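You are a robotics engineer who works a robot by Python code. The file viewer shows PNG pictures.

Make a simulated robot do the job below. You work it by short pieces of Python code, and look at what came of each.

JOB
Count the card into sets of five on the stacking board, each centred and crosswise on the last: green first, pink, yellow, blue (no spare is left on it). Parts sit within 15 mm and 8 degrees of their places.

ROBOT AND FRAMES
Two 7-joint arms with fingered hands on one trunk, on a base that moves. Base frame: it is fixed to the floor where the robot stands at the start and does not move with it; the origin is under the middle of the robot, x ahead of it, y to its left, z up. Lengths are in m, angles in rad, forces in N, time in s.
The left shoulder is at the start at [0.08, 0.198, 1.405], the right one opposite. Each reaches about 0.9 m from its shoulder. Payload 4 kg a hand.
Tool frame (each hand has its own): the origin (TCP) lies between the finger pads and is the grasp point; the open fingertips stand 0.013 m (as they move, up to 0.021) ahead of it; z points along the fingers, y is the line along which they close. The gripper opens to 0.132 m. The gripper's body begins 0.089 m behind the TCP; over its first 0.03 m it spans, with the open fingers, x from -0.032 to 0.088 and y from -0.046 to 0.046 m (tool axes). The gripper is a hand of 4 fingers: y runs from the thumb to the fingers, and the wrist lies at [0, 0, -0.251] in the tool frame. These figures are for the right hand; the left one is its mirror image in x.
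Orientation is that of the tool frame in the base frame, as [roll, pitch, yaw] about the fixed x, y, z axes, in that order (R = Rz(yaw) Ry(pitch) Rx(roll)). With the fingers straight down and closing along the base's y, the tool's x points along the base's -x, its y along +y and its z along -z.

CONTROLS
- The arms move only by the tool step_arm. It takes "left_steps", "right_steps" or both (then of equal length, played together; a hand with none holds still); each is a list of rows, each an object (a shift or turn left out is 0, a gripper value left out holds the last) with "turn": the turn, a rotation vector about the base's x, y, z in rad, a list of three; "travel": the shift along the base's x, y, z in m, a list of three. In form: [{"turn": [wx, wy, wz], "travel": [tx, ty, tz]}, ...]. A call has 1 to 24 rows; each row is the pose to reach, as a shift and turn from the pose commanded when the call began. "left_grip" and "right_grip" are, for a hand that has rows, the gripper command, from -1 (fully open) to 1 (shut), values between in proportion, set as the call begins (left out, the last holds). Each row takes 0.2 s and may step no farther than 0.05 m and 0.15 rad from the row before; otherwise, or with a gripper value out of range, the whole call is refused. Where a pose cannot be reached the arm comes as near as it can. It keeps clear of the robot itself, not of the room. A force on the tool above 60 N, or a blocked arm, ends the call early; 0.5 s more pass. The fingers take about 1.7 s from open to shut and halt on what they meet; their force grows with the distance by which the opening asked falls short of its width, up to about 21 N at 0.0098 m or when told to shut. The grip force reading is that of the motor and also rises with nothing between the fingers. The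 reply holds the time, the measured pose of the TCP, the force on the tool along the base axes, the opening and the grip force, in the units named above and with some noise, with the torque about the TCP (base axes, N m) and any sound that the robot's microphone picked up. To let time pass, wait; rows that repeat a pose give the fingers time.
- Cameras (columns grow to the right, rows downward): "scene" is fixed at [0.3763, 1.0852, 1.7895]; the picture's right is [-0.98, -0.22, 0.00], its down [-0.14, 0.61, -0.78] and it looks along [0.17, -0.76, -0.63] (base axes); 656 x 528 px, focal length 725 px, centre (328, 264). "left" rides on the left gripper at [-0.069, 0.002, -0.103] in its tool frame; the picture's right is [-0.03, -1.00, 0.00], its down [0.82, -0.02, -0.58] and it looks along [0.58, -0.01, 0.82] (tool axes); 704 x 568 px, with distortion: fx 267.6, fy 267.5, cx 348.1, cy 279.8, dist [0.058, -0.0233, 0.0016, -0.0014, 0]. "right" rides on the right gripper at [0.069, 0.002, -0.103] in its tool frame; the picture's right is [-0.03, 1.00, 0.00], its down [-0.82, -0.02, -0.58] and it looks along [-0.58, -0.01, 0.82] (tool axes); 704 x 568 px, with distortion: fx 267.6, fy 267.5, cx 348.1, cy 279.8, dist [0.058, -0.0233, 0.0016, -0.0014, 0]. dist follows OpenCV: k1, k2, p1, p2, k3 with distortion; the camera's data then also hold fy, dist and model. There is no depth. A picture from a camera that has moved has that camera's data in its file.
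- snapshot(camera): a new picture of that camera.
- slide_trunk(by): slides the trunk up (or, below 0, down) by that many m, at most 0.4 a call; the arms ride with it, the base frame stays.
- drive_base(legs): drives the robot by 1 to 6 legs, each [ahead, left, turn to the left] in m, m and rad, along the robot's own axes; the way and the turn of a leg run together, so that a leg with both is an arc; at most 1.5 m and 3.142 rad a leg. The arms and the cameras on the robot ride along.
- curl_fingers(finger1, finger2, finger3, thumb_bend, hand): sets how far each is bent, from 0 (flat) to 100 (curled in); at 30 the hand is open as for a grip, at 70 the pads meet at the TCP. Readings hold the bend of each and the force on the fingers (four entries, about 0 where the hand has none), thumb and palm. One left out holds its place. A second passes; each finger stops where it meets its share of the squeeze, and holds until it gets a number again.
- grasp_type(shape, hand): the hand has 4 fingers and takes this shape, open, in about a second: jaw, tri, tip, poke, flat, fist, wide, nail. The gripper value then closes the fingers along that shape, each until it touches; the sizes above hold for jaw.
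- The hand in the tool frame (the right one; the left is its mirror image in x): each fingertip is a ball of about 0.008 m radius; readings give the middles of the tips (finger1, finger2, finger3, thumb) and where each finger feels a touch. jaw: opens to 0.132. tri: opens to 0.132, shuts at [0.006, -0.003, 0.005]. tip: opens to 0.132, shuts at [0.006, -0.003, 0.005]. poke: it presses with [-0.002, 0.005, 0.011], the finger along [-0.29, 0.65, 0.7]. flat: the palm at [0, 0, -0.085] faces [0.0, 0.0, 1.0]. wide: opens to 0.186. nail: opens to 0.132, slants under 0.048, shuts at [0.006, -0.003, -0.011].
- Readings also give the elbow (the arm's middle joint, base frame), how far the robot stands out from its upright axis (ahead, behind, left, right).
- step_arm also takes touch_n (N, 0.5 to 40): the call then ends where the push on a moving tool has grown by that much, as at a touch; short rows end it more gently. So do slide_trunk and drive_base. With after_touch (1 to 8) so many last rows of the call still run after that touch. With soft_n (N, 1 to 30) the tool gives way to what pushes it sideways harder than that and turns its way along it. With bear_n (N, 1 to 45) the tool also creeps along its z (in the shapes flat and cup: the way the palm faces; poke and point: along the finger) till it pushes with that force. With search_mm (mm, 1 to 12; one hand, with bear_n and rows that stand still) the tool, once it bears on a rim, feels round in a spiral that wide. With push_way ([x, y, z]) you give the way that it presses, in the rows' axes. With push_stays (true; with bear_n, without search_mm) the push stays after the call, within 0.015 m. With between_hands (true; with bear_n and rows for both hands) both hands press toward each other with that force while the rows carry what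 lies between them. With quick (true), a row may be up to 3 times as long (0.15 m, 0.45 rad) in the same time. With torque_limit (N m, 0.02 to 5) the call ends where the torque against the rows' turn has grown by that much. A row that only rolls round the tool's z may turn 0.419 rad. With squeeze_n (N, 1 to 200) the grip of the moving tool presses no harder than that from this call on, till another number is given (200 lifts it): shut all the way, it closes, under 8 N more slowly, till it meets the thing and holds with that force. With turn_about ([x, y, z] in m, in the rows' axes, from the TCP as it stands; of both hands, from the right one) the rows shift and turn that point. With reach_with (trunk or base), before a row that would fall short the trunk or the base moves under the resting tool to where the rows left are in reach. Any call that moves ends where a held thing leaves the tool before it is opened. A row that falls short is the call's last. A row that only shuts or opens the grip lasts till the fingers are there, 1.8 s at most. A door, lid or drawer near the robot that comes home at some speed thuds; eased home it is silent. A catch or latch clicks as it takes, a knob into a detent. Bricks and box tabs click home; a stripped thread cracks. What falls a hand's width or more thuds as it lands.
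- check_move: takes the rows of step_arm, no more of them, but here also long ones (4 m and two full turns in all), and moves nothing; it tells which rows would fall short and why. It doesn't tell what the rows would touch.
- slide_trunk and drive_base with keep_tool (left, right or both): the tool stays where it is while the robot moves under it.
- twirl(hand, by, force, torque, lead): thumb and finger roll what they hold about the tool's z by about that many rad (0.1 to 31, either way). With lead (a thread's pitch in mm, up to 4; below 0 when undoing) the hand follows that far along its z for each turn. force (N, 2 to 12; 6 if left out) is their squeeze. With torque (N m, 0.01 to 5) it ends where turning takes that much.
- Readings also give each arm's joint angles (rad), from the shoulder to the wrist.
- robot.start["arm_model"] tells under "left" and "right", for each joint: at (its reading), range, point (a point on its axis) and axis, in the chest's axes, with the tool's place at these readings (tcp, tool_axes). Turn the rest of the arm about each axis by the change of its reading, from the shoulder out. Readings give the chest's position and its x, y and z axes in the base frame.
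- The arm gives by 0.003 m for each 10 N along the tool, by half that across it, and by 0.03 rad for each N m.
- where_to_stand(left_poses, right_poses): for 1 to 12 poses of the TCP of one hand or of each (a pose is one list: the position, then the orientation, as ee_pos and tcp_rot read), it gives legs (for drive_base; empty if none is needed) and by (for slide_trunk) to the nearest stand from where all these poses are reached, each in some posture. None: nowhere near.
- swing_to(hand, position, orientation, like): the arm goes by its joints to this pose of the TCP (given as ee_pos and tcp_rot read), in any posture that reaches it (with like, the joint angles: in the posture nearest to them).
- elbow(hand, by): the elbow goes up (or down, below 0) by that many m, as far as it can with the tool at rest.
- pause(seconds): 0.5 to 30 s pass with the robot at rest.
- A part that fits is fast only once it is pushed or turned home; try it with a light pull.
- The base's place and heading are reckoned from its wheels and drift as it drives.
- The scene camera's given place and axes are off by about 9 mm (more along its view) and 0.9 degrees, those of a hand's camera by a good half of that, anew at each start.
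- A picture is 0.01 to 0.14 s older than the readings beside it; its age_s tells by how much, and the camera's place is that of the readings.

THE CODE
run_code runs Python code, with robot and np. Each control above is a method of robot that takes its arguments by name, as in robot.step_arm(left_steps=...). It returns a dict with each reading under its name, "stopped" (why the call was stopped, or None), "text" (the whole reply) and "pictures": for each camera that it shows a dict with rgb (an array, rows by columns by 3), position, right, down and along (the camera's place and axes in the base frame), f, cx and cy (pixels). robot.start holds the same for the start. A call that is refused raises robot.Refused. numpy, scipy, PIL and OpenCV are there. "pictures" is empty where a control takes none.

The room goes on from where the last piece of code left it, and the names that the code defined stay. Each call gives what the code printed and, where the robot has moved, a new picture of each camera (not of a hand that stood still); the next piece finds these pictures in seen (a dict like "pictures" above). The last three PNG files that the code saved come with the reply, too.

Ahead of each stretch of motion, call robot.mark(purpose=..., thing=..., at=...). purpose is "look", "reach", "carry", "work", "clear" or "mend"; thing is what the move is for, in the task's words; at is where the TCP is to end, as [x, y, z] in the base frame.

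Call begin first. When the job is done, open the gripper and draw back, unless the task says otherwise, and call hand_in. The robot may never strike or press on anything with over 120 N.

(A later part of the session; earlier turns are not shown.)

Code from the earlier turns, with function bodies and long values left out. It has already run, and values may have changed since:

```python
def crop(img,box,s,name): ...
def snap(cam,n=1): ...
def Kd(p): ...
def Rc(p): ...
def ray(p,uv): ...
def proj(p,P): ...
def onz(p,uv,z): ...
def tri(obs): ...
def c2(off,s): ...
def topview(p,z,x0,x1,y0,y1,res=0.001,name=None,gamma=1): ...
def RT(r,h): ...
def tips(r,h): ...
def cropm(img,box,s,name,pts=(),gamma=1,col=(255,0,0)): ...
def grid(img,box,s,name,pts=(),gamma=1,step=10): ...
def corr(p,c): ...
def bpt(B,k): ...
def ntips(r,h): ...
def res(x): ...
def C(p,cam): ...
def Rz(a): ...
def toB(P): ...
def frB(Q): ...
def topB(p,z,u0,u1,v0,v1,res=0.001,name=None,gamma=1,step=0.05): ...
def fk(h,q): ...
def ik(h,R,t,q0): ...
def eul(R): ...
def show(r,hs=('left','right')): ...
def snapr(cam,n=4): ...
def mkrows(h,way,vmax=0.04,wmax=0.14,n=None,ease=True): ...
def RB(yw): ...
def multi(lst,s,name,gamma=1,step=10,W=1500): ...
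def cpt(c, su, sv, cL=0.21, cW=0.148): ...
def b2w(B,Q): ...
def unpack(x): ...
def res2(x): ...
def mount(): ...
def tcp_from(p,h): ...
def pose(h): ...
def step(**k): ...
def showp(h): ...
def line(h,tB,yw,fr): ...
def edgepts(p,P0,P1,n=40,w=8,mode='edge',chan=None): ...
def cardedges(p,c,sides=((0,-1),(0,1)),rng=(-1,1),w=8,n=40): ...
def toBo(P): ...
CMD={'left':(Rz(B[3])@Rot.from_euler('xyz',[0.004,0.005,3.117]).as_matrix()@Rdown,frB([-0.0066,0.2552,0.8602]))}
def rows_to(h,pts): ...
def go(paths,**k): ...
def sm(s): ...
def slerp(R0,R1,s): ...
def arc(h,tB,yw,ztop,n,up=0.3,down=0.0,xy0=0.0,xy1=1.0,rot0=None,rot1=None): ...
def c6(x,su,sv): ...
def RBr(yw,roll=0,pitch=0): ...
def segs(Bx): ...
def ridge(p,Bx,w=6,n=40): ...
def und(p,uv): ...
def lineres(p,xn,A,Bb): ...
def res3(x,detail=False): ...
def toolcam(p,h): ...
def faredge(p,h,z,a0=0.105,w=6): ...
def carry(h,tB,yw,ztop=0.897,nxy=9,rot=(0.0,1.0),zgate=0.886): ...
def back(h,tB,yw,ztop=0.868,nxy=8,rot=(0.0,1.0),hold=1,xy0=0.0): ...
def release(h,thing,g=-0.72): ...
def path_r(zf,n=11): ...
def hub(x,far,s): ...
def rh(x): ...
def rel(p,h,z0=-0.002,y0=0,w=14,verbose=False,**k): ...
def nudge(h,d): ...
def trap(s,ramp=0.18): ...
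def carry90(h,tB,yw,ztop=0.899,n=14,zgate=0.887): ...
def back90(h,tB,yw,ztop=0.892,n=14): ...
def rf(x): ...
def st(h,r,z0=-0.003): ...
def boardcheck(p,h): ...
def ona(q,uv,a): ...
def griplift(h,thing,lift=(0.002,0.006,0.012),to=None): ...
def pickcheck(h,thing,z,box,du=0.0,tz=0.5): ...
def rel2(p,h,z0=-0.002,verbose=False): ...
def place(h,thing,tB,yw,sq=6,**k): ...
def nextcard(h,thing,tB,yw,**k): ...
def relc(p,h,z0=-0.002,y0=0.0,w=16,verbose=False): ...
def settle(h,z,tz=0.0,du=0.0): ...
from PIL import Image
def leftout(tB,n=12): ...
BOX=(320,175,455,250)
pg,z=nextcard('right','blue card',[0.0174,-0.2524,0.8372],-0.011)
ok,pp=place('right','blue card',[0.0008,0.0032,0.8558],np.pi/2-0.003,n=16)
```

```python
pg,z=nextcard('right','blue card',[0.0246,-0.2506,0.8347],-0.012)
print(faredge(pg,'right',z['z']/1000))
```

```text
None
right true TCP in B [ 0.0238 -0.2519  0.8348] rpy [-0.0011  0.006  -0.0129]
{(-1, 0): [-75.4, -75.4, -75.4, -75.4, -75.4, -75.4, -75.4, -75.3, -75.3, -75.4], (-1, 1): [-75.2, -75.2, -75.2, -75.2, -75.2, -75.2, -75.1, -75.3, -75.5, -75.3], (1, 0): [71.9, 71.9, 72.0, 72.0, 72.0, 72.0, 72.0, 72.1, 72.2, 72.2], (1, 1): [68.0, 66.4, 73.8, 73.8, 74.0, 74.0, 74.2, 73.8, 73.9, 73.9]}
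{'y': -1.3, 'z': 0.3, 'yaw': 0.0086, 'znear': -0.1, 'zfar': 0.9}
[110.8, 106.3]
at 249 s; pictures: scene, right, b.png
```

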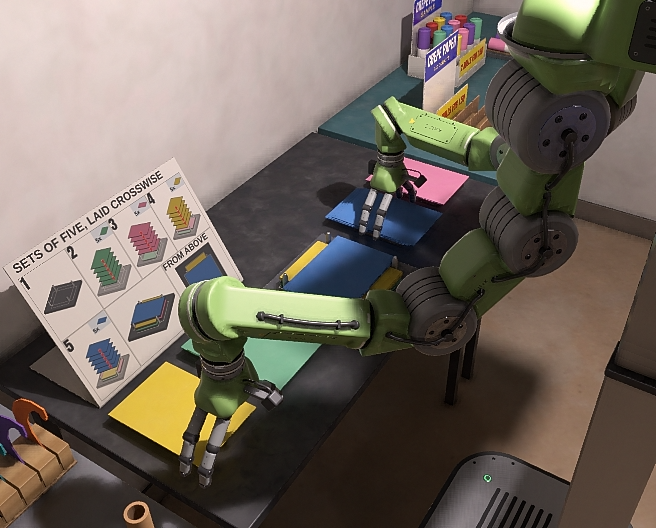

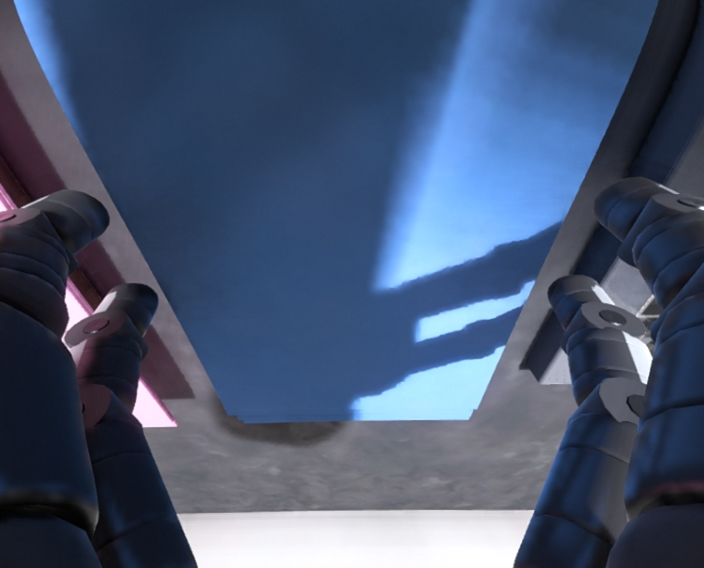

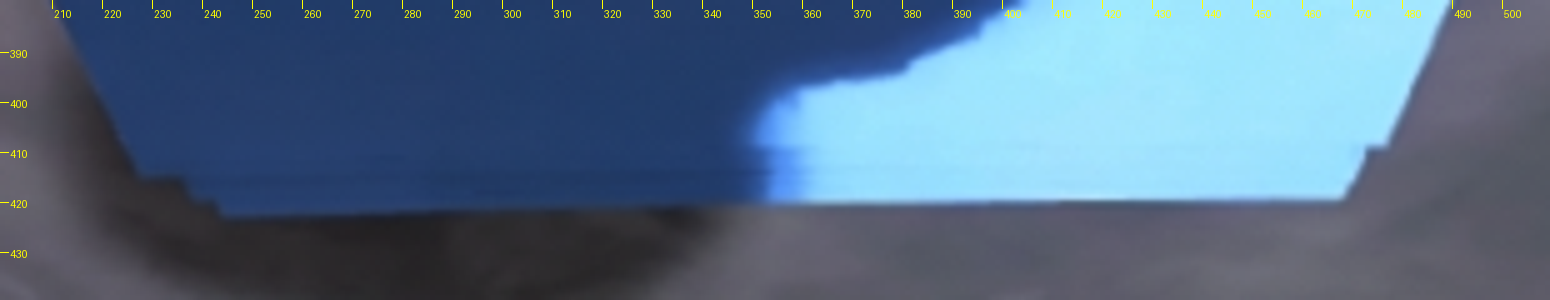

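```python
p0,p1=pickcheck('right','blue card',z,BOX,tz=-0.2)
```

```text
t 250.2 gap 0.1465 gf 3.2 ff [2.  2.  2.5 1.8] tips y,z 81.0 1.1 {'y': 0.2, 'z': -0.2, 'yaw': 0.0054, 'znear': -0.5, 'zfar': 0.2} None
F [-0.5, -0.7, 0.8]
t 251.2 gap 0.1464 gf 3.2 ff [1.7 1.9 2.2 1.5] tips y,z 81.2 1.6 {'y': -0.0, 'z': -0.9, 'yaw': 0.0057, 'znear': -0.6, 'zfar': -1.4} None
[104.9, 102.7]
at 251 s; pictures: scene, right, a.png, b.png
```

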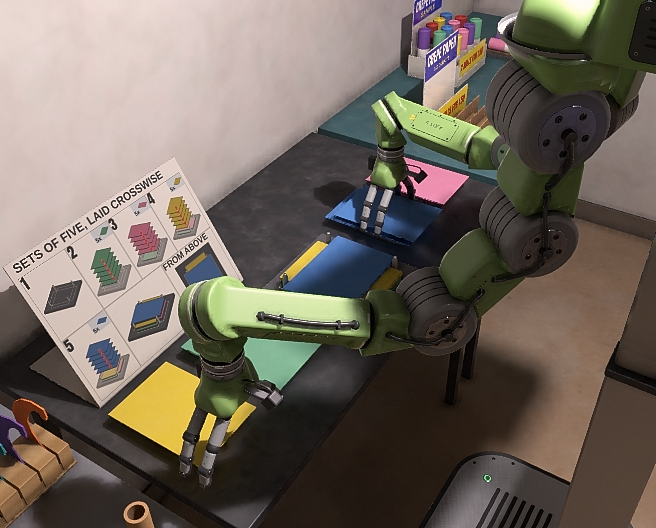

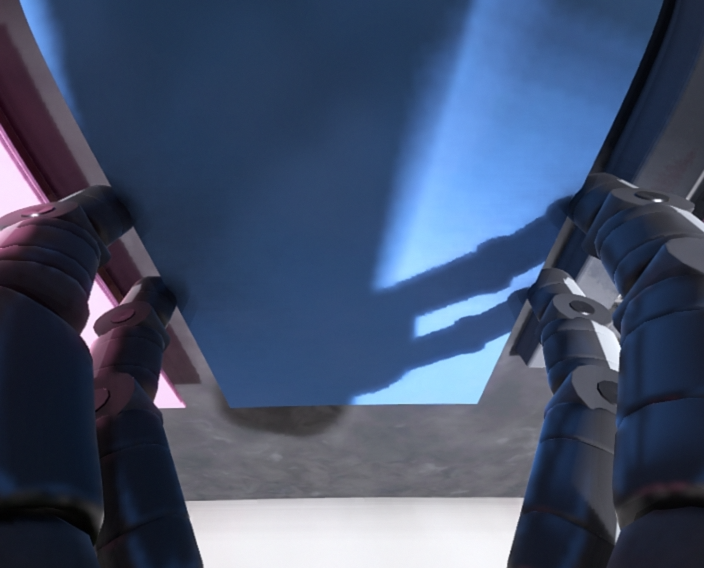

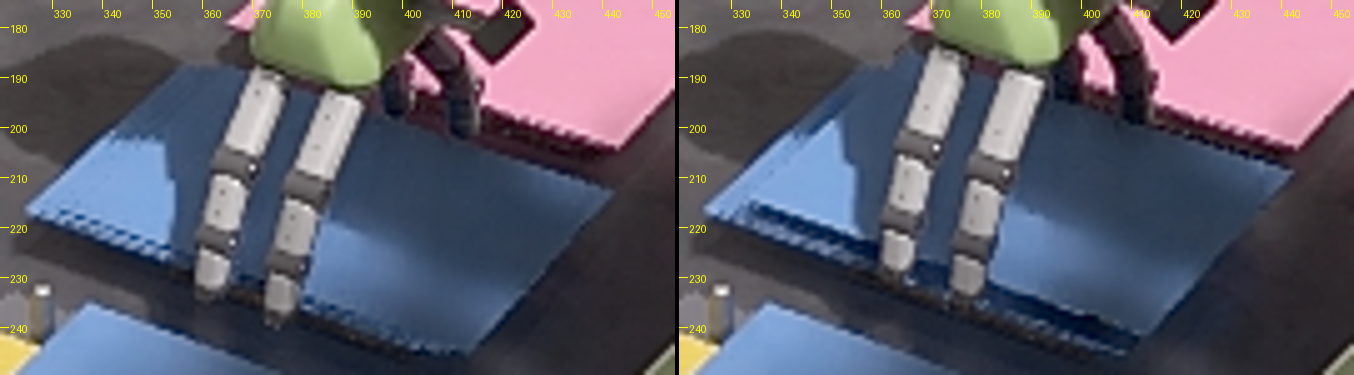

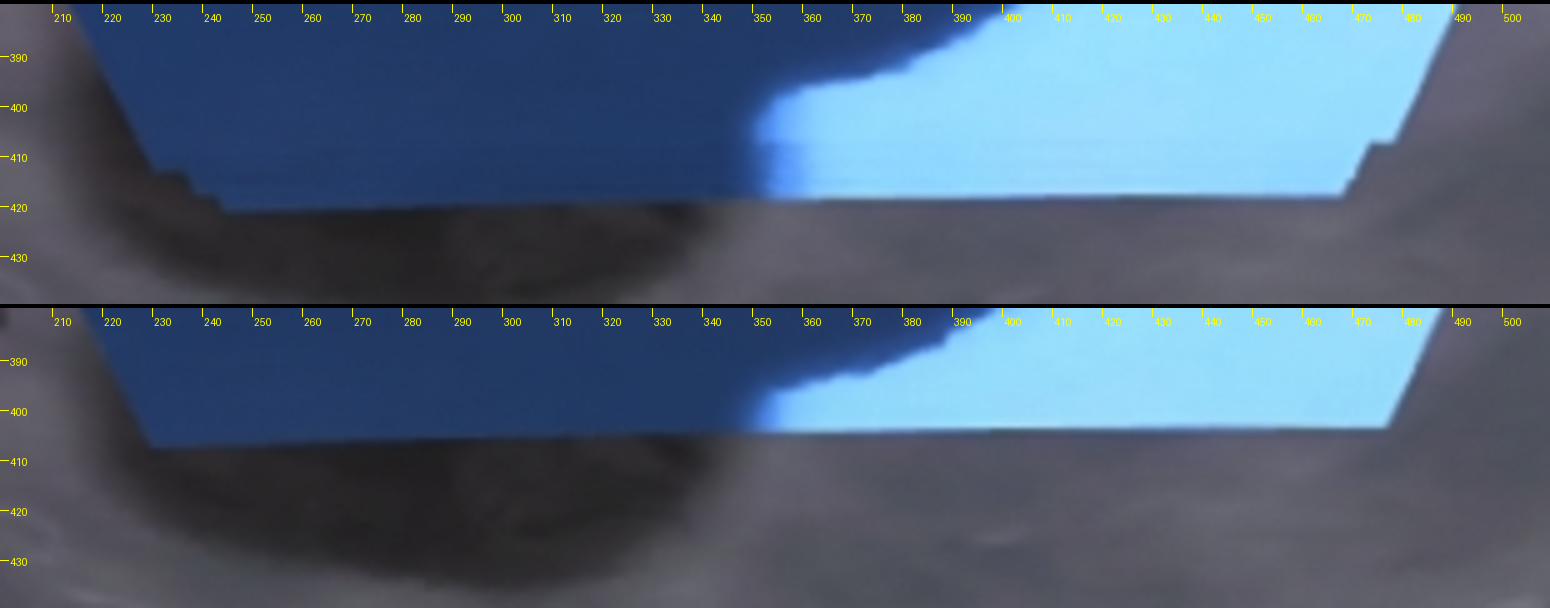

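```python
ok,pp=place('right','blue card',[0.0006,0.0022,0.8570],np.pi/2-0.006,n=16)
print(ok)
```

```text
t 255.6 gap 0.146 gf 5.9 ff [4.6 4.4 4.1 4.4] tips y,z 80.0 1.6 {'y': 0.7, 'z': -1.7, 'yaw': 0.0049, 'znear': -1.5, 'zfar': -2.0} None
F [-0.4, 0.6, 0.0]
right true TCP in B [0.001  0.     0.8585] rpy [-0.0031  0.004   1.5619]
lies {'y': 1.1, 'z': -4.0, 'yaw': 0.0056, 'znear': -4.2, 'zfar': -3.6}
True
at 257 s; pictures: scene, right
```

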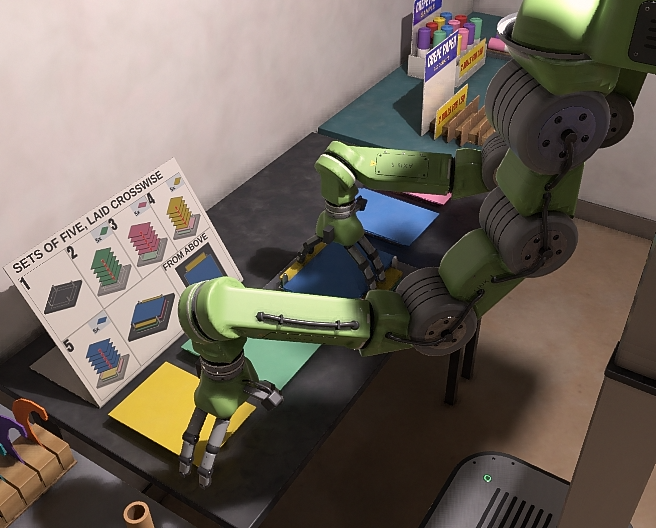

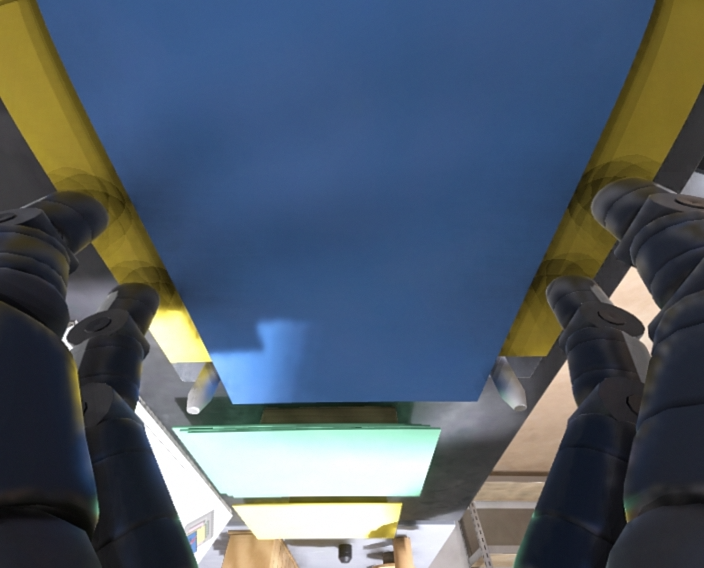

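```python
pg,z=nextcard('right','blue card',[0.0324,-0.2520,0.8330],-0.010)
print(faredge(pg,'right',z['z']/1000))
```

```text
None
right true TCP in B [ 0.0303 -0.2554  0.8323] rpy [-0.0007  0.0058 -0.008 ]
{(-1, 0): [-70.3, -70.3, -70.4, -70.4, -70.5, -70.5, -70.5, -70.6, -70.6, -70.7], (-1, 1): [-72.4, -72.6, -72.6, -72.7, -72.8, -72.9, -73.1, -73.1, -73.2, -73.2], (1, 0): [77.1, 77.1, 77.1, 77.1, 77.1, 77.0, 77.1, 77.0, 77.0, 76.9], (1, 1): [76.2, 76.0, 75.7, 76.4, 76.3, 75.8, 75.8, 76.2, 76.4, 76.2]}
{'y': 2.7, 'z': 0.1, 'yaw': -0.0131, 'znear': -0.3, 'zfar': 0.6}
[107.4, 110.4]
at 261 s; pictures: scene, right, b.png
```

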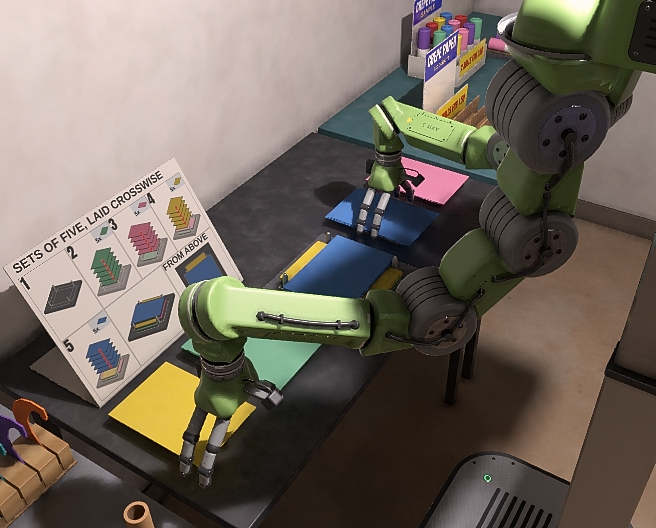

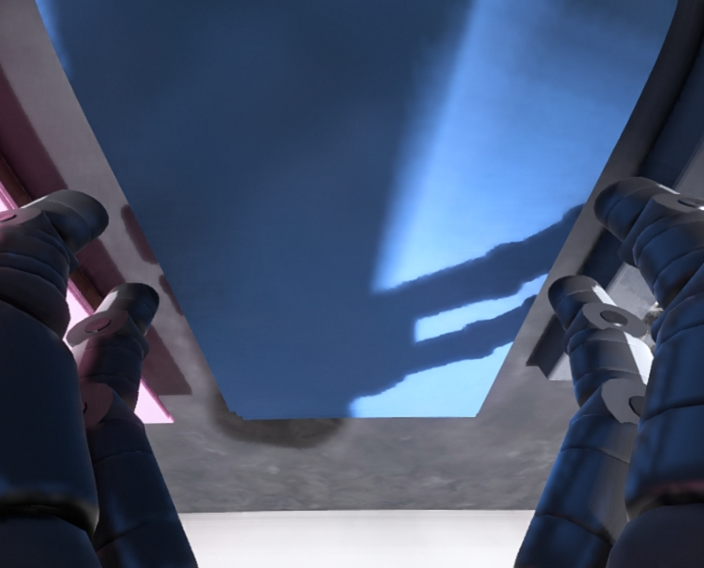

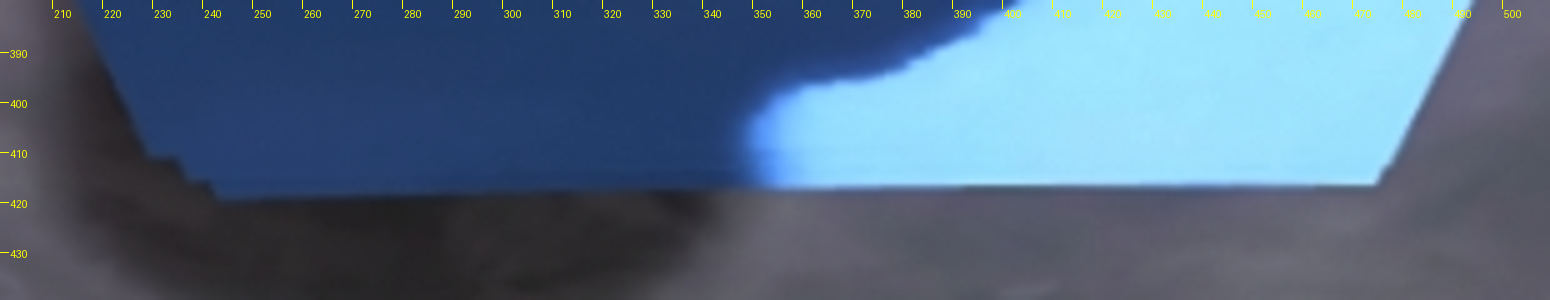

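```python
p0,p1=pickcheck('right','blue card',z,BOX,tz=-0.1)
```

```text
settled {'y': 0.2, 'z': 0.0, 'yaw': -0.0131, 'znear': -0.3, 'zfar': 0.6}
t 262.5 gap 0.149 gf 3.0 ff [1.7 1.1 2.2 0.7] tips y,z 81.2 0.5 {'y': -0.0, 'z': -0.1, 'yaw': -0.008, 'znear': -0.4, 'zfar': 0.5} None
F [-0.2, -0.6, -0.5]
t 263.5 gap 0.1487 gf 2.8 ff [1.7 1.4 2.5 0.7] tips y,z 80.4 0.4 {'y': -0.5, 'z': -0.9, 'yaw': -0.0062, 'znear': -0.4, 'zfar': -1.8} None
[105.2, 103.9]
at 264 s; pictures: scene, right, a.png, b.png
```

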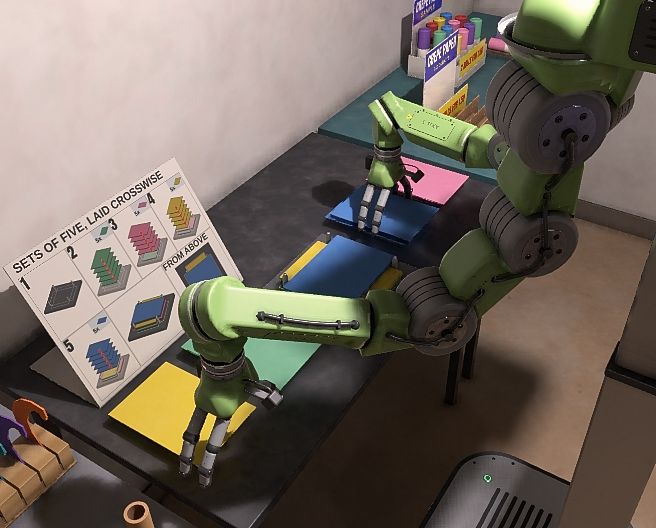

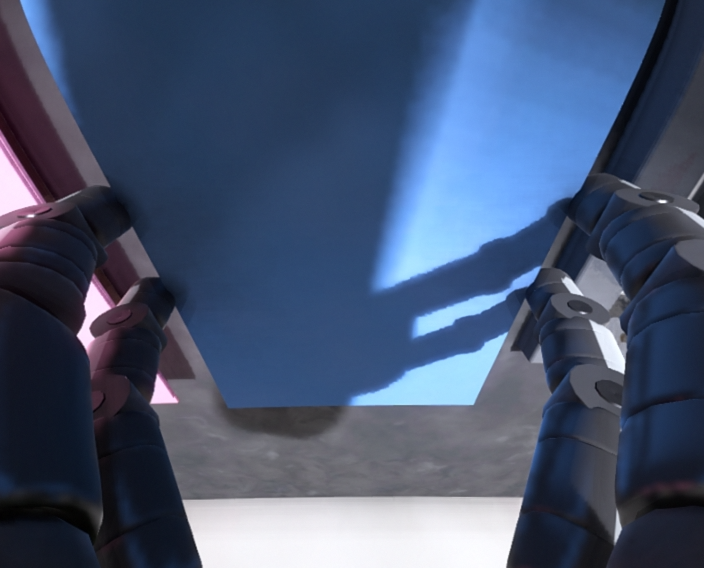

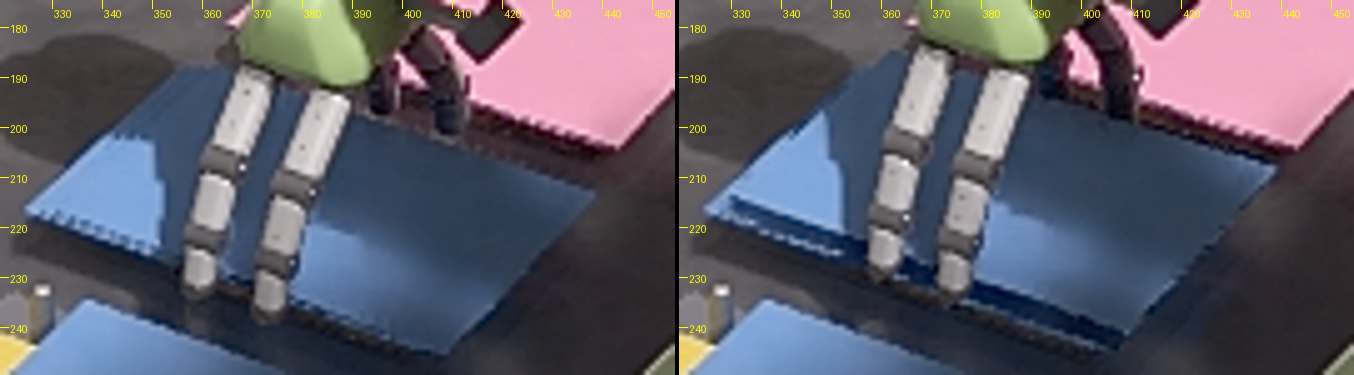

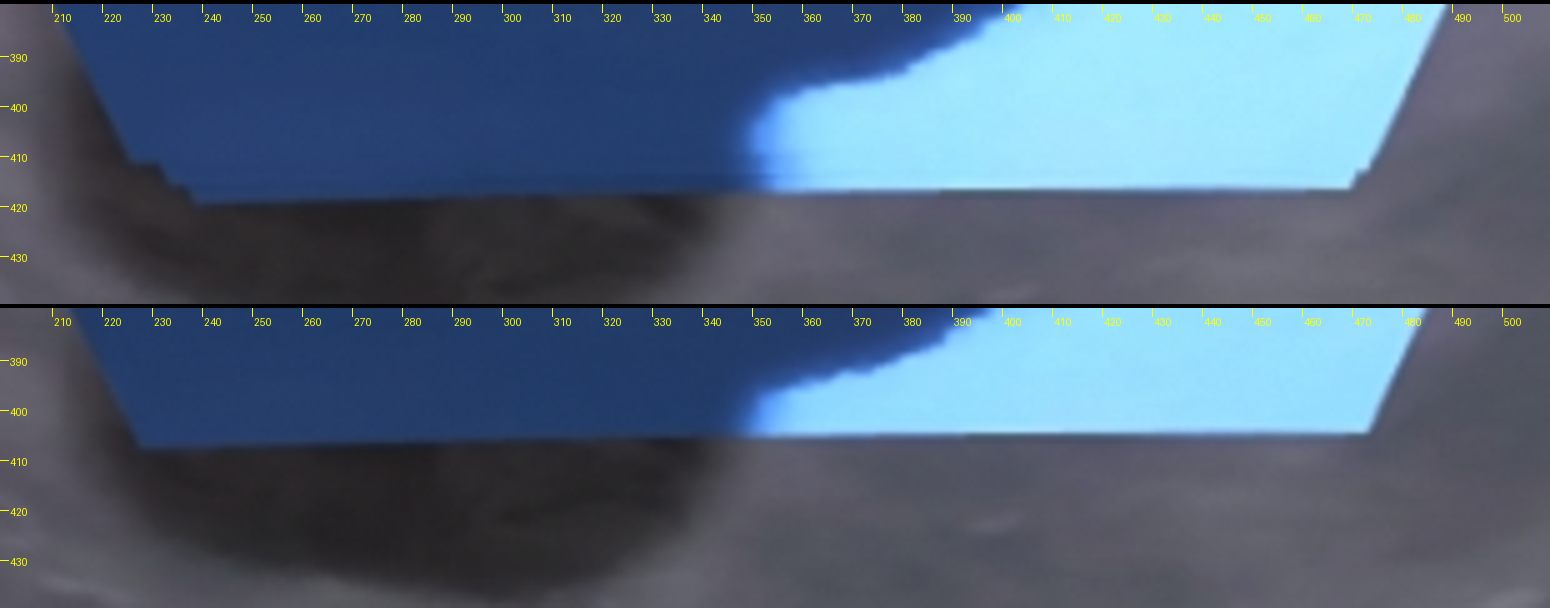

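```python
ok,pp=place('right','blue card',[0.0002,0.0018,0.8588],np.pi/2+0.002,n=16)
print(ok)
```

```text
t 267.9 gap 0.1483 gf 5.8 ff [4.3 3.7 4.9 2.6] tips y,z 80.0 1.3 {'y': -0.5, 'z': -1.5, 'yaw': -0.0042, 'znear': -1.3, 'zfar': -1.8} None
F [0.8, 0.2, -0.1]
right true TCP in B [0.0001 0.0003 0.8589] rpy [0.0007 0.0035 1.5717]
lies {'y': -0.4, 'z': -3.5, 'yaw': -0.0069, 'znear': -3.8, 'zfar': -3.1}
True
at 269 s; pictures: scene, right
```

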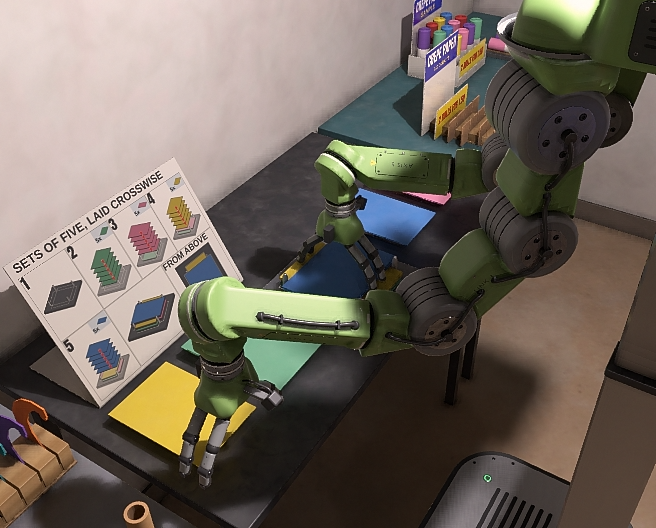

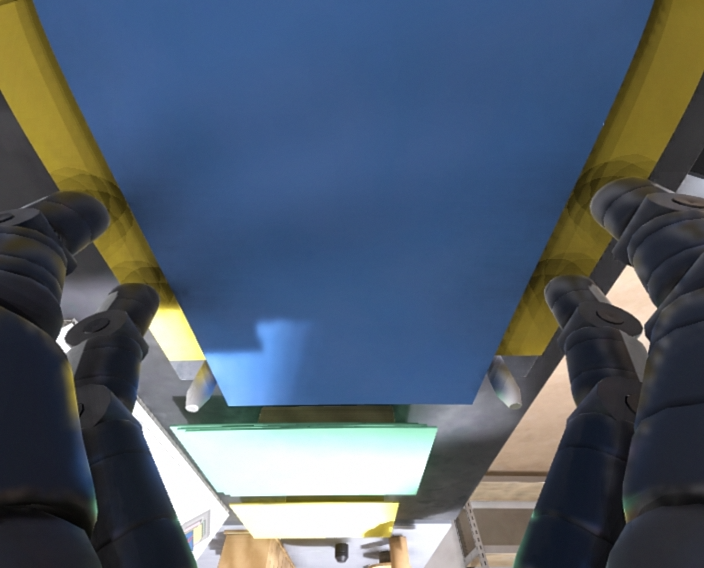

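```python
R0,t0=CMD['right']; a=toB(t0); b=np.array([-0.02,-0.26,0.955]); pts=[(a+[0,0,0.008],R0)]; z1=a[2]+0.008; n=11
for i in range(1,n+1):
    s=i/n; p=a+(b-a)*sm((s-0.1)/0.9); p[2]=z1+(b[2]-z1)*np.sin(np.pi/2*min(1,s/0.6)); pts.append((p,R0))
for p,_ in pts: print(np.round(p,3))
print(max(np.linalg.norm(pts[i+1][0]-pts[i][0]) for i in range(len(pts)-1)))
txt=robot.check_move(right_steps=rows_to('right',pts))['text']; assert 'every row' in txt,txt
robot.mark(purpose='clear',thing='blue card',at=[float(x) for x in frB(b)])
r=go({'right':pts},right_grip=-1); print(r['stopped'],r['right_contact_force']); showp('right')
pf=snapr('right',6); Image.fromarray(pf['rgb']).resize((1408,1136),Image.LANCZOS).save('a.png')
```

```text
[0.    0.002 0.867]
[0.    0.002 0.888]
[-0.    -0.004  0.907]
[-0.002 -0.023  0.925]
[-0.004 -0.052  0.939]
[-0.007 -0.088  0.949]
[-0.01  -0.127  0.954]
[-0.013 -0.166  0.955]
[-0.016 -0.202  0.955]
[-0.018 -0.232  0.955]
[-0.019 -0.253  0.955]
[-0.02  -0.26   0.955]
0.039531439231121936
None [-0.4, -0.6, -0.6]
right true TCP in B [-0.022  -0.2629  0.9556] rpy [-0.0011  0.0001  1.5726]
at 272 s; pictures: scene, right, a.png
```

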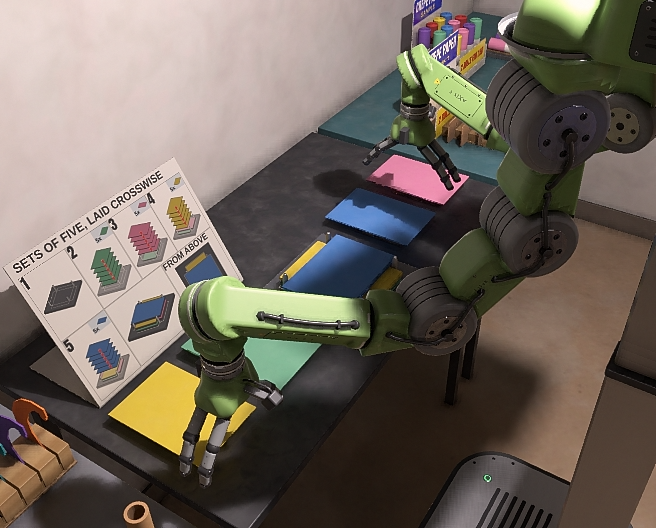

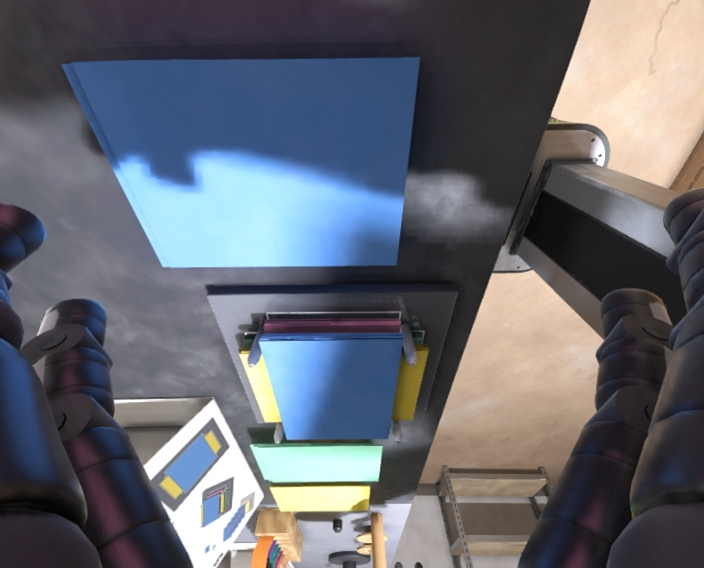

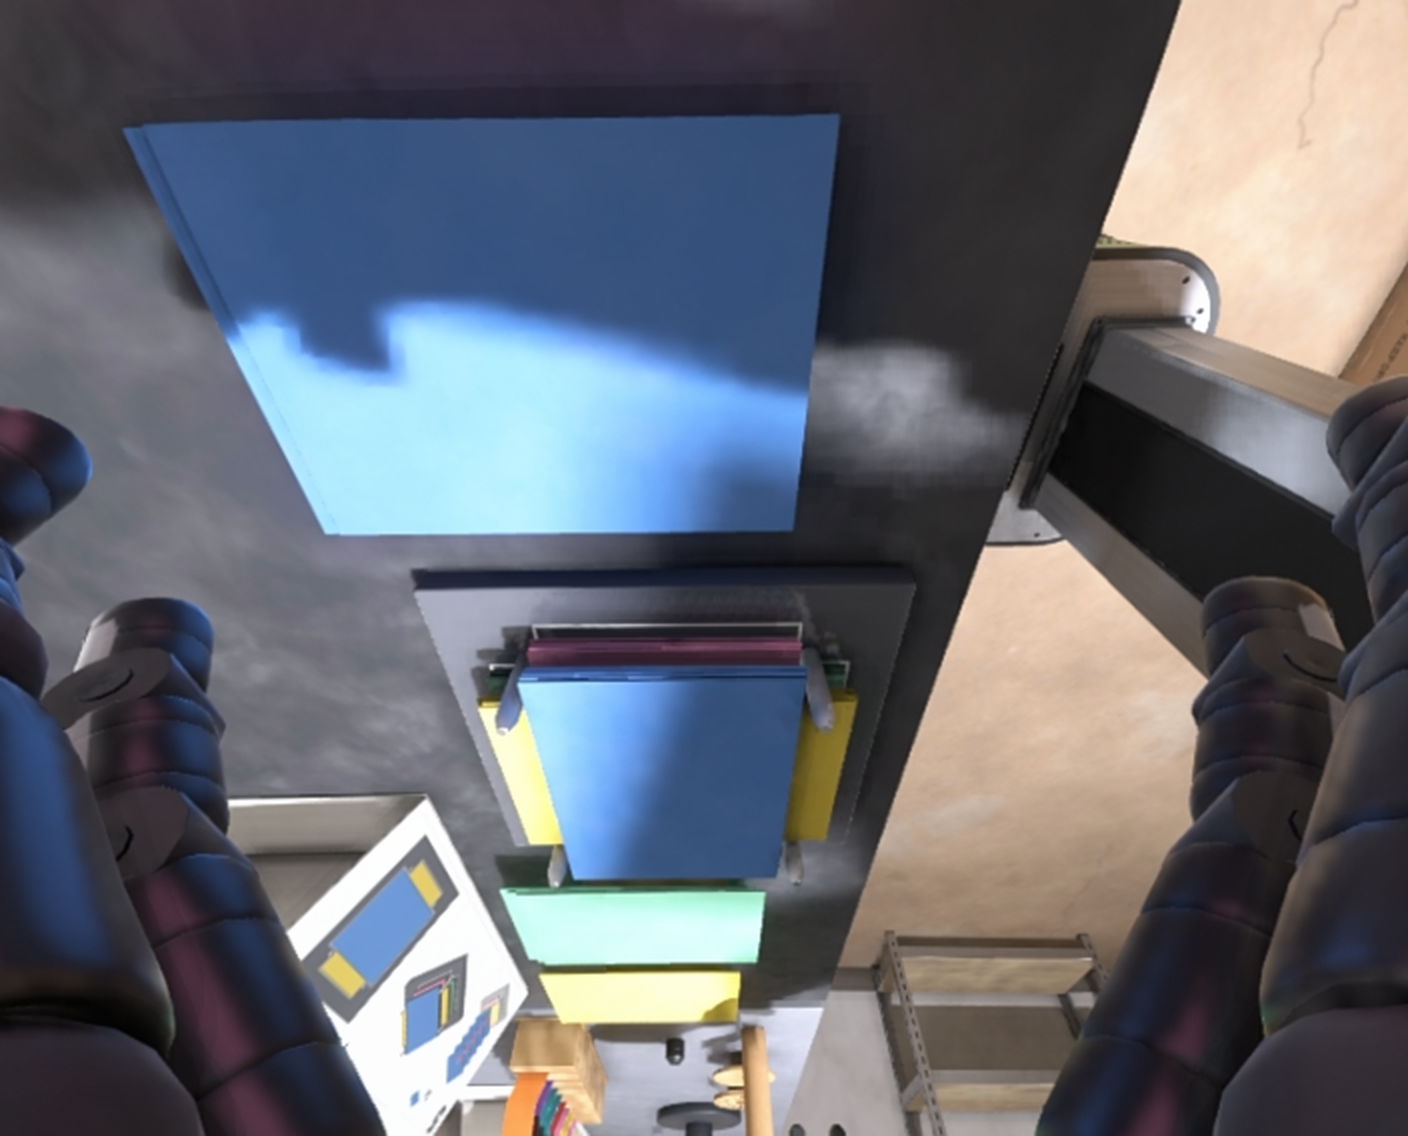

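```python
from PIL import ImageDraw
pf=snapr('right',8); q=C(pf,'right')
box=(225,305,440,450); S=7
im=Image.fromarray(np.clip(255*(pf['rgb']/255.)**0.75,0,255).astype(np.uint8)).crop(box).resize(((box[2]-box[0])*S,(box[3]-box[1])*S),Image.LANCZOS); d=ImageDraw.Draw(im)
for k,(cw,col) in enumerate([(0,'lime'),(1,'magenta'),(0,'orange'),(1,'cyan')]):
    hu,hv=(0.074,0.105) if cw else (0.105,0.074)
    for zz in (0.8161+0.009*k,0.8161+0.009*(k+1)):
        for su in (-1,1):
            for sv in ((-1,1) if k>=2 and zz>0.8161+0.009*k else (-1,)):
                uv=proj(q,np.array([frB([su*hu,sv*hv,zz])]))[0]; x,y=(uv[0]+.5-box[0])*S,(uv[1]+.5-box[1])*S
                d.ellipse([x-3,y-3,x+3,y+3],outline=col,width=2)
im.save('a.png')
cs=[(259.3,341.5),(401.7,338.5),(390.3,438.5),(286.3,439.3)]
P=np.array([toB(onz(q,np.array(c),0.8535)) for c in cs]); print(np.round(P*1000,1)); print('centre mm',np.round(P.mean(0)[:2]*1000,1),'yaw deg',np.degrees(np.arctan2(*( (P[2]+P[3]-P[0]-P[1])[[1,0]]))))
s=snapr('scene',5); Image.fromarray(np.hstack([robot.start['pictures']['scene']['rgb'],s['rgb']]).astype(np.uint8)).save('b.png')
```

```text
[[  73.1 -100.4  853.5]
 [ -74.2 -102.7  853.5]
 [ -78.   112.4  853.5]
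 [  75.9  112.5  853.5]]
centre mm [-0.8  5.5] yaw deg 90.13135640608886
at 272 s; pictures: a.png, b.png
```

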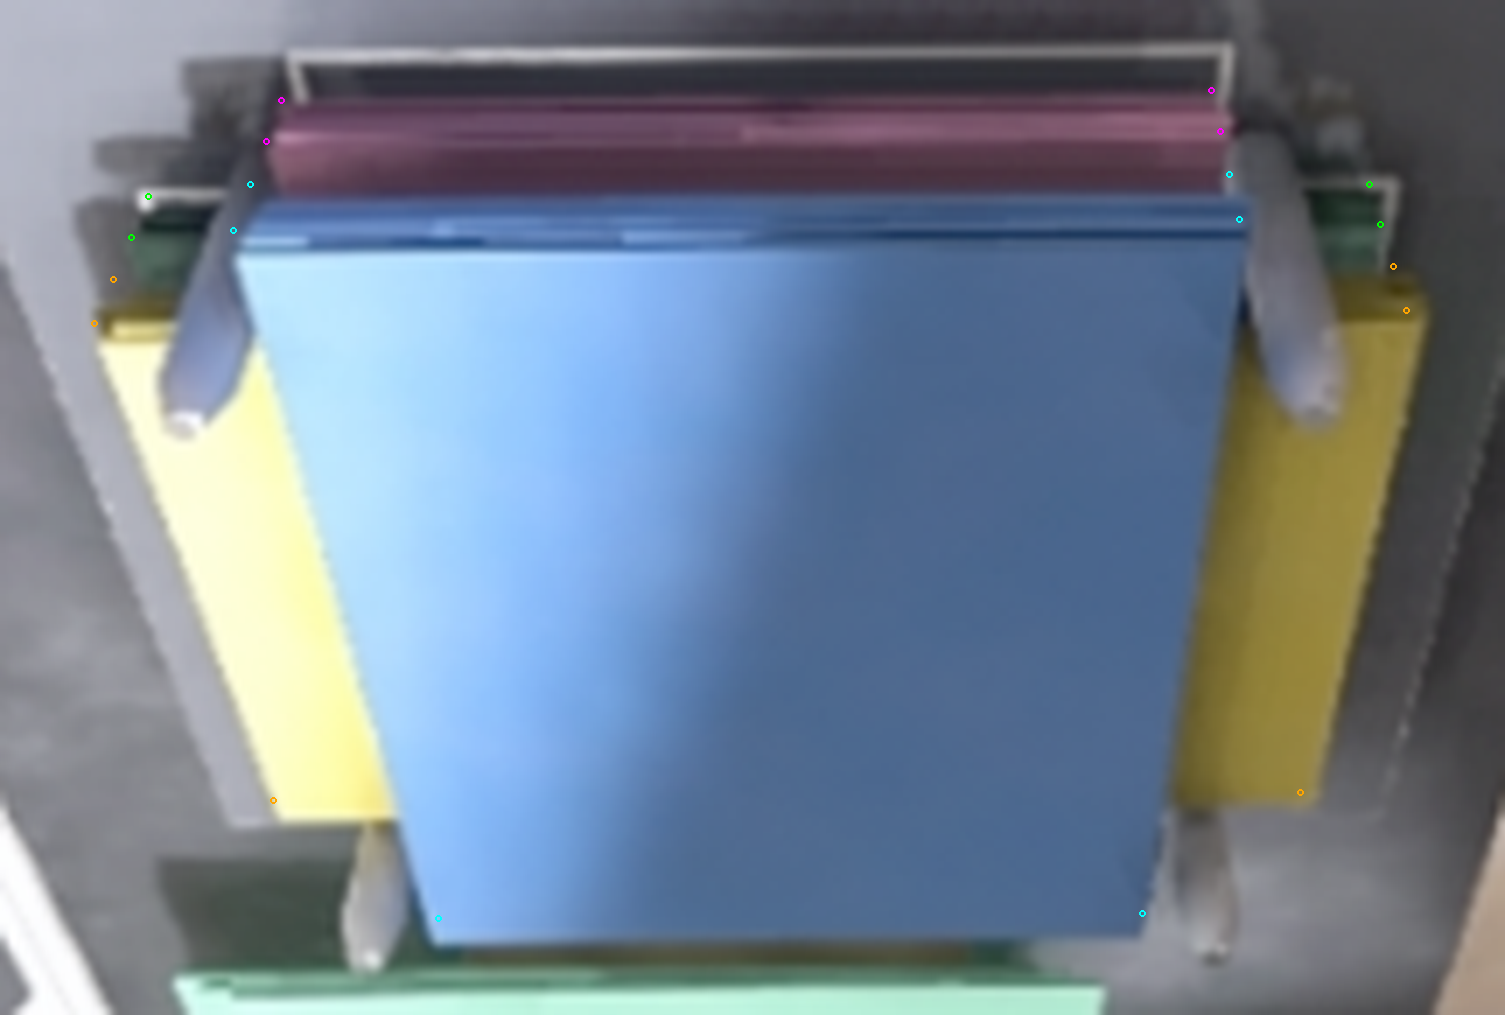

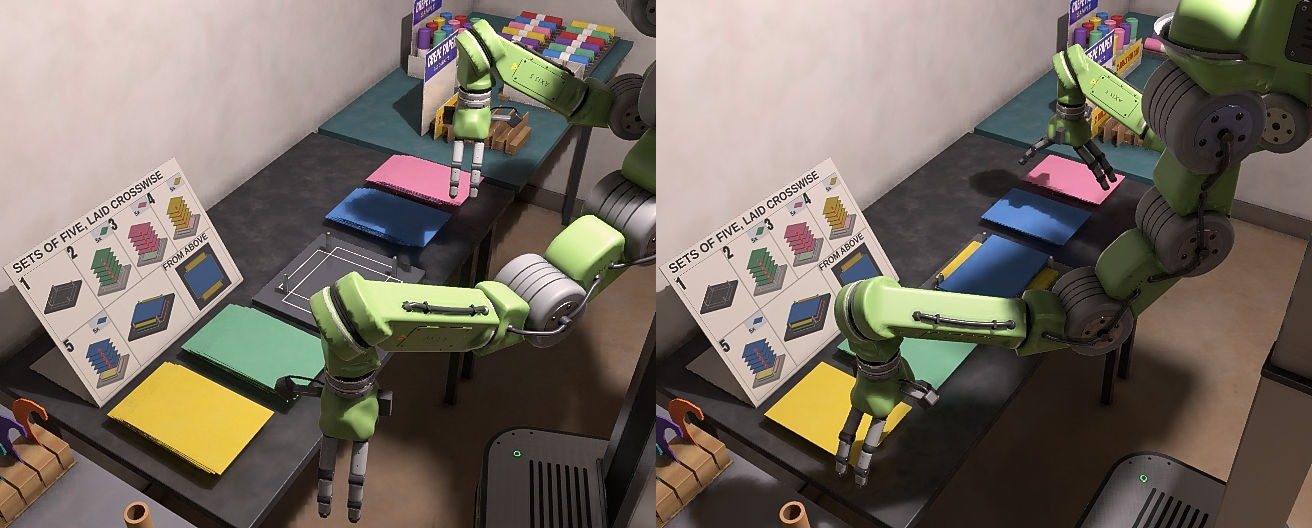

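Request:
hand_in()

```text
Handed in.
```

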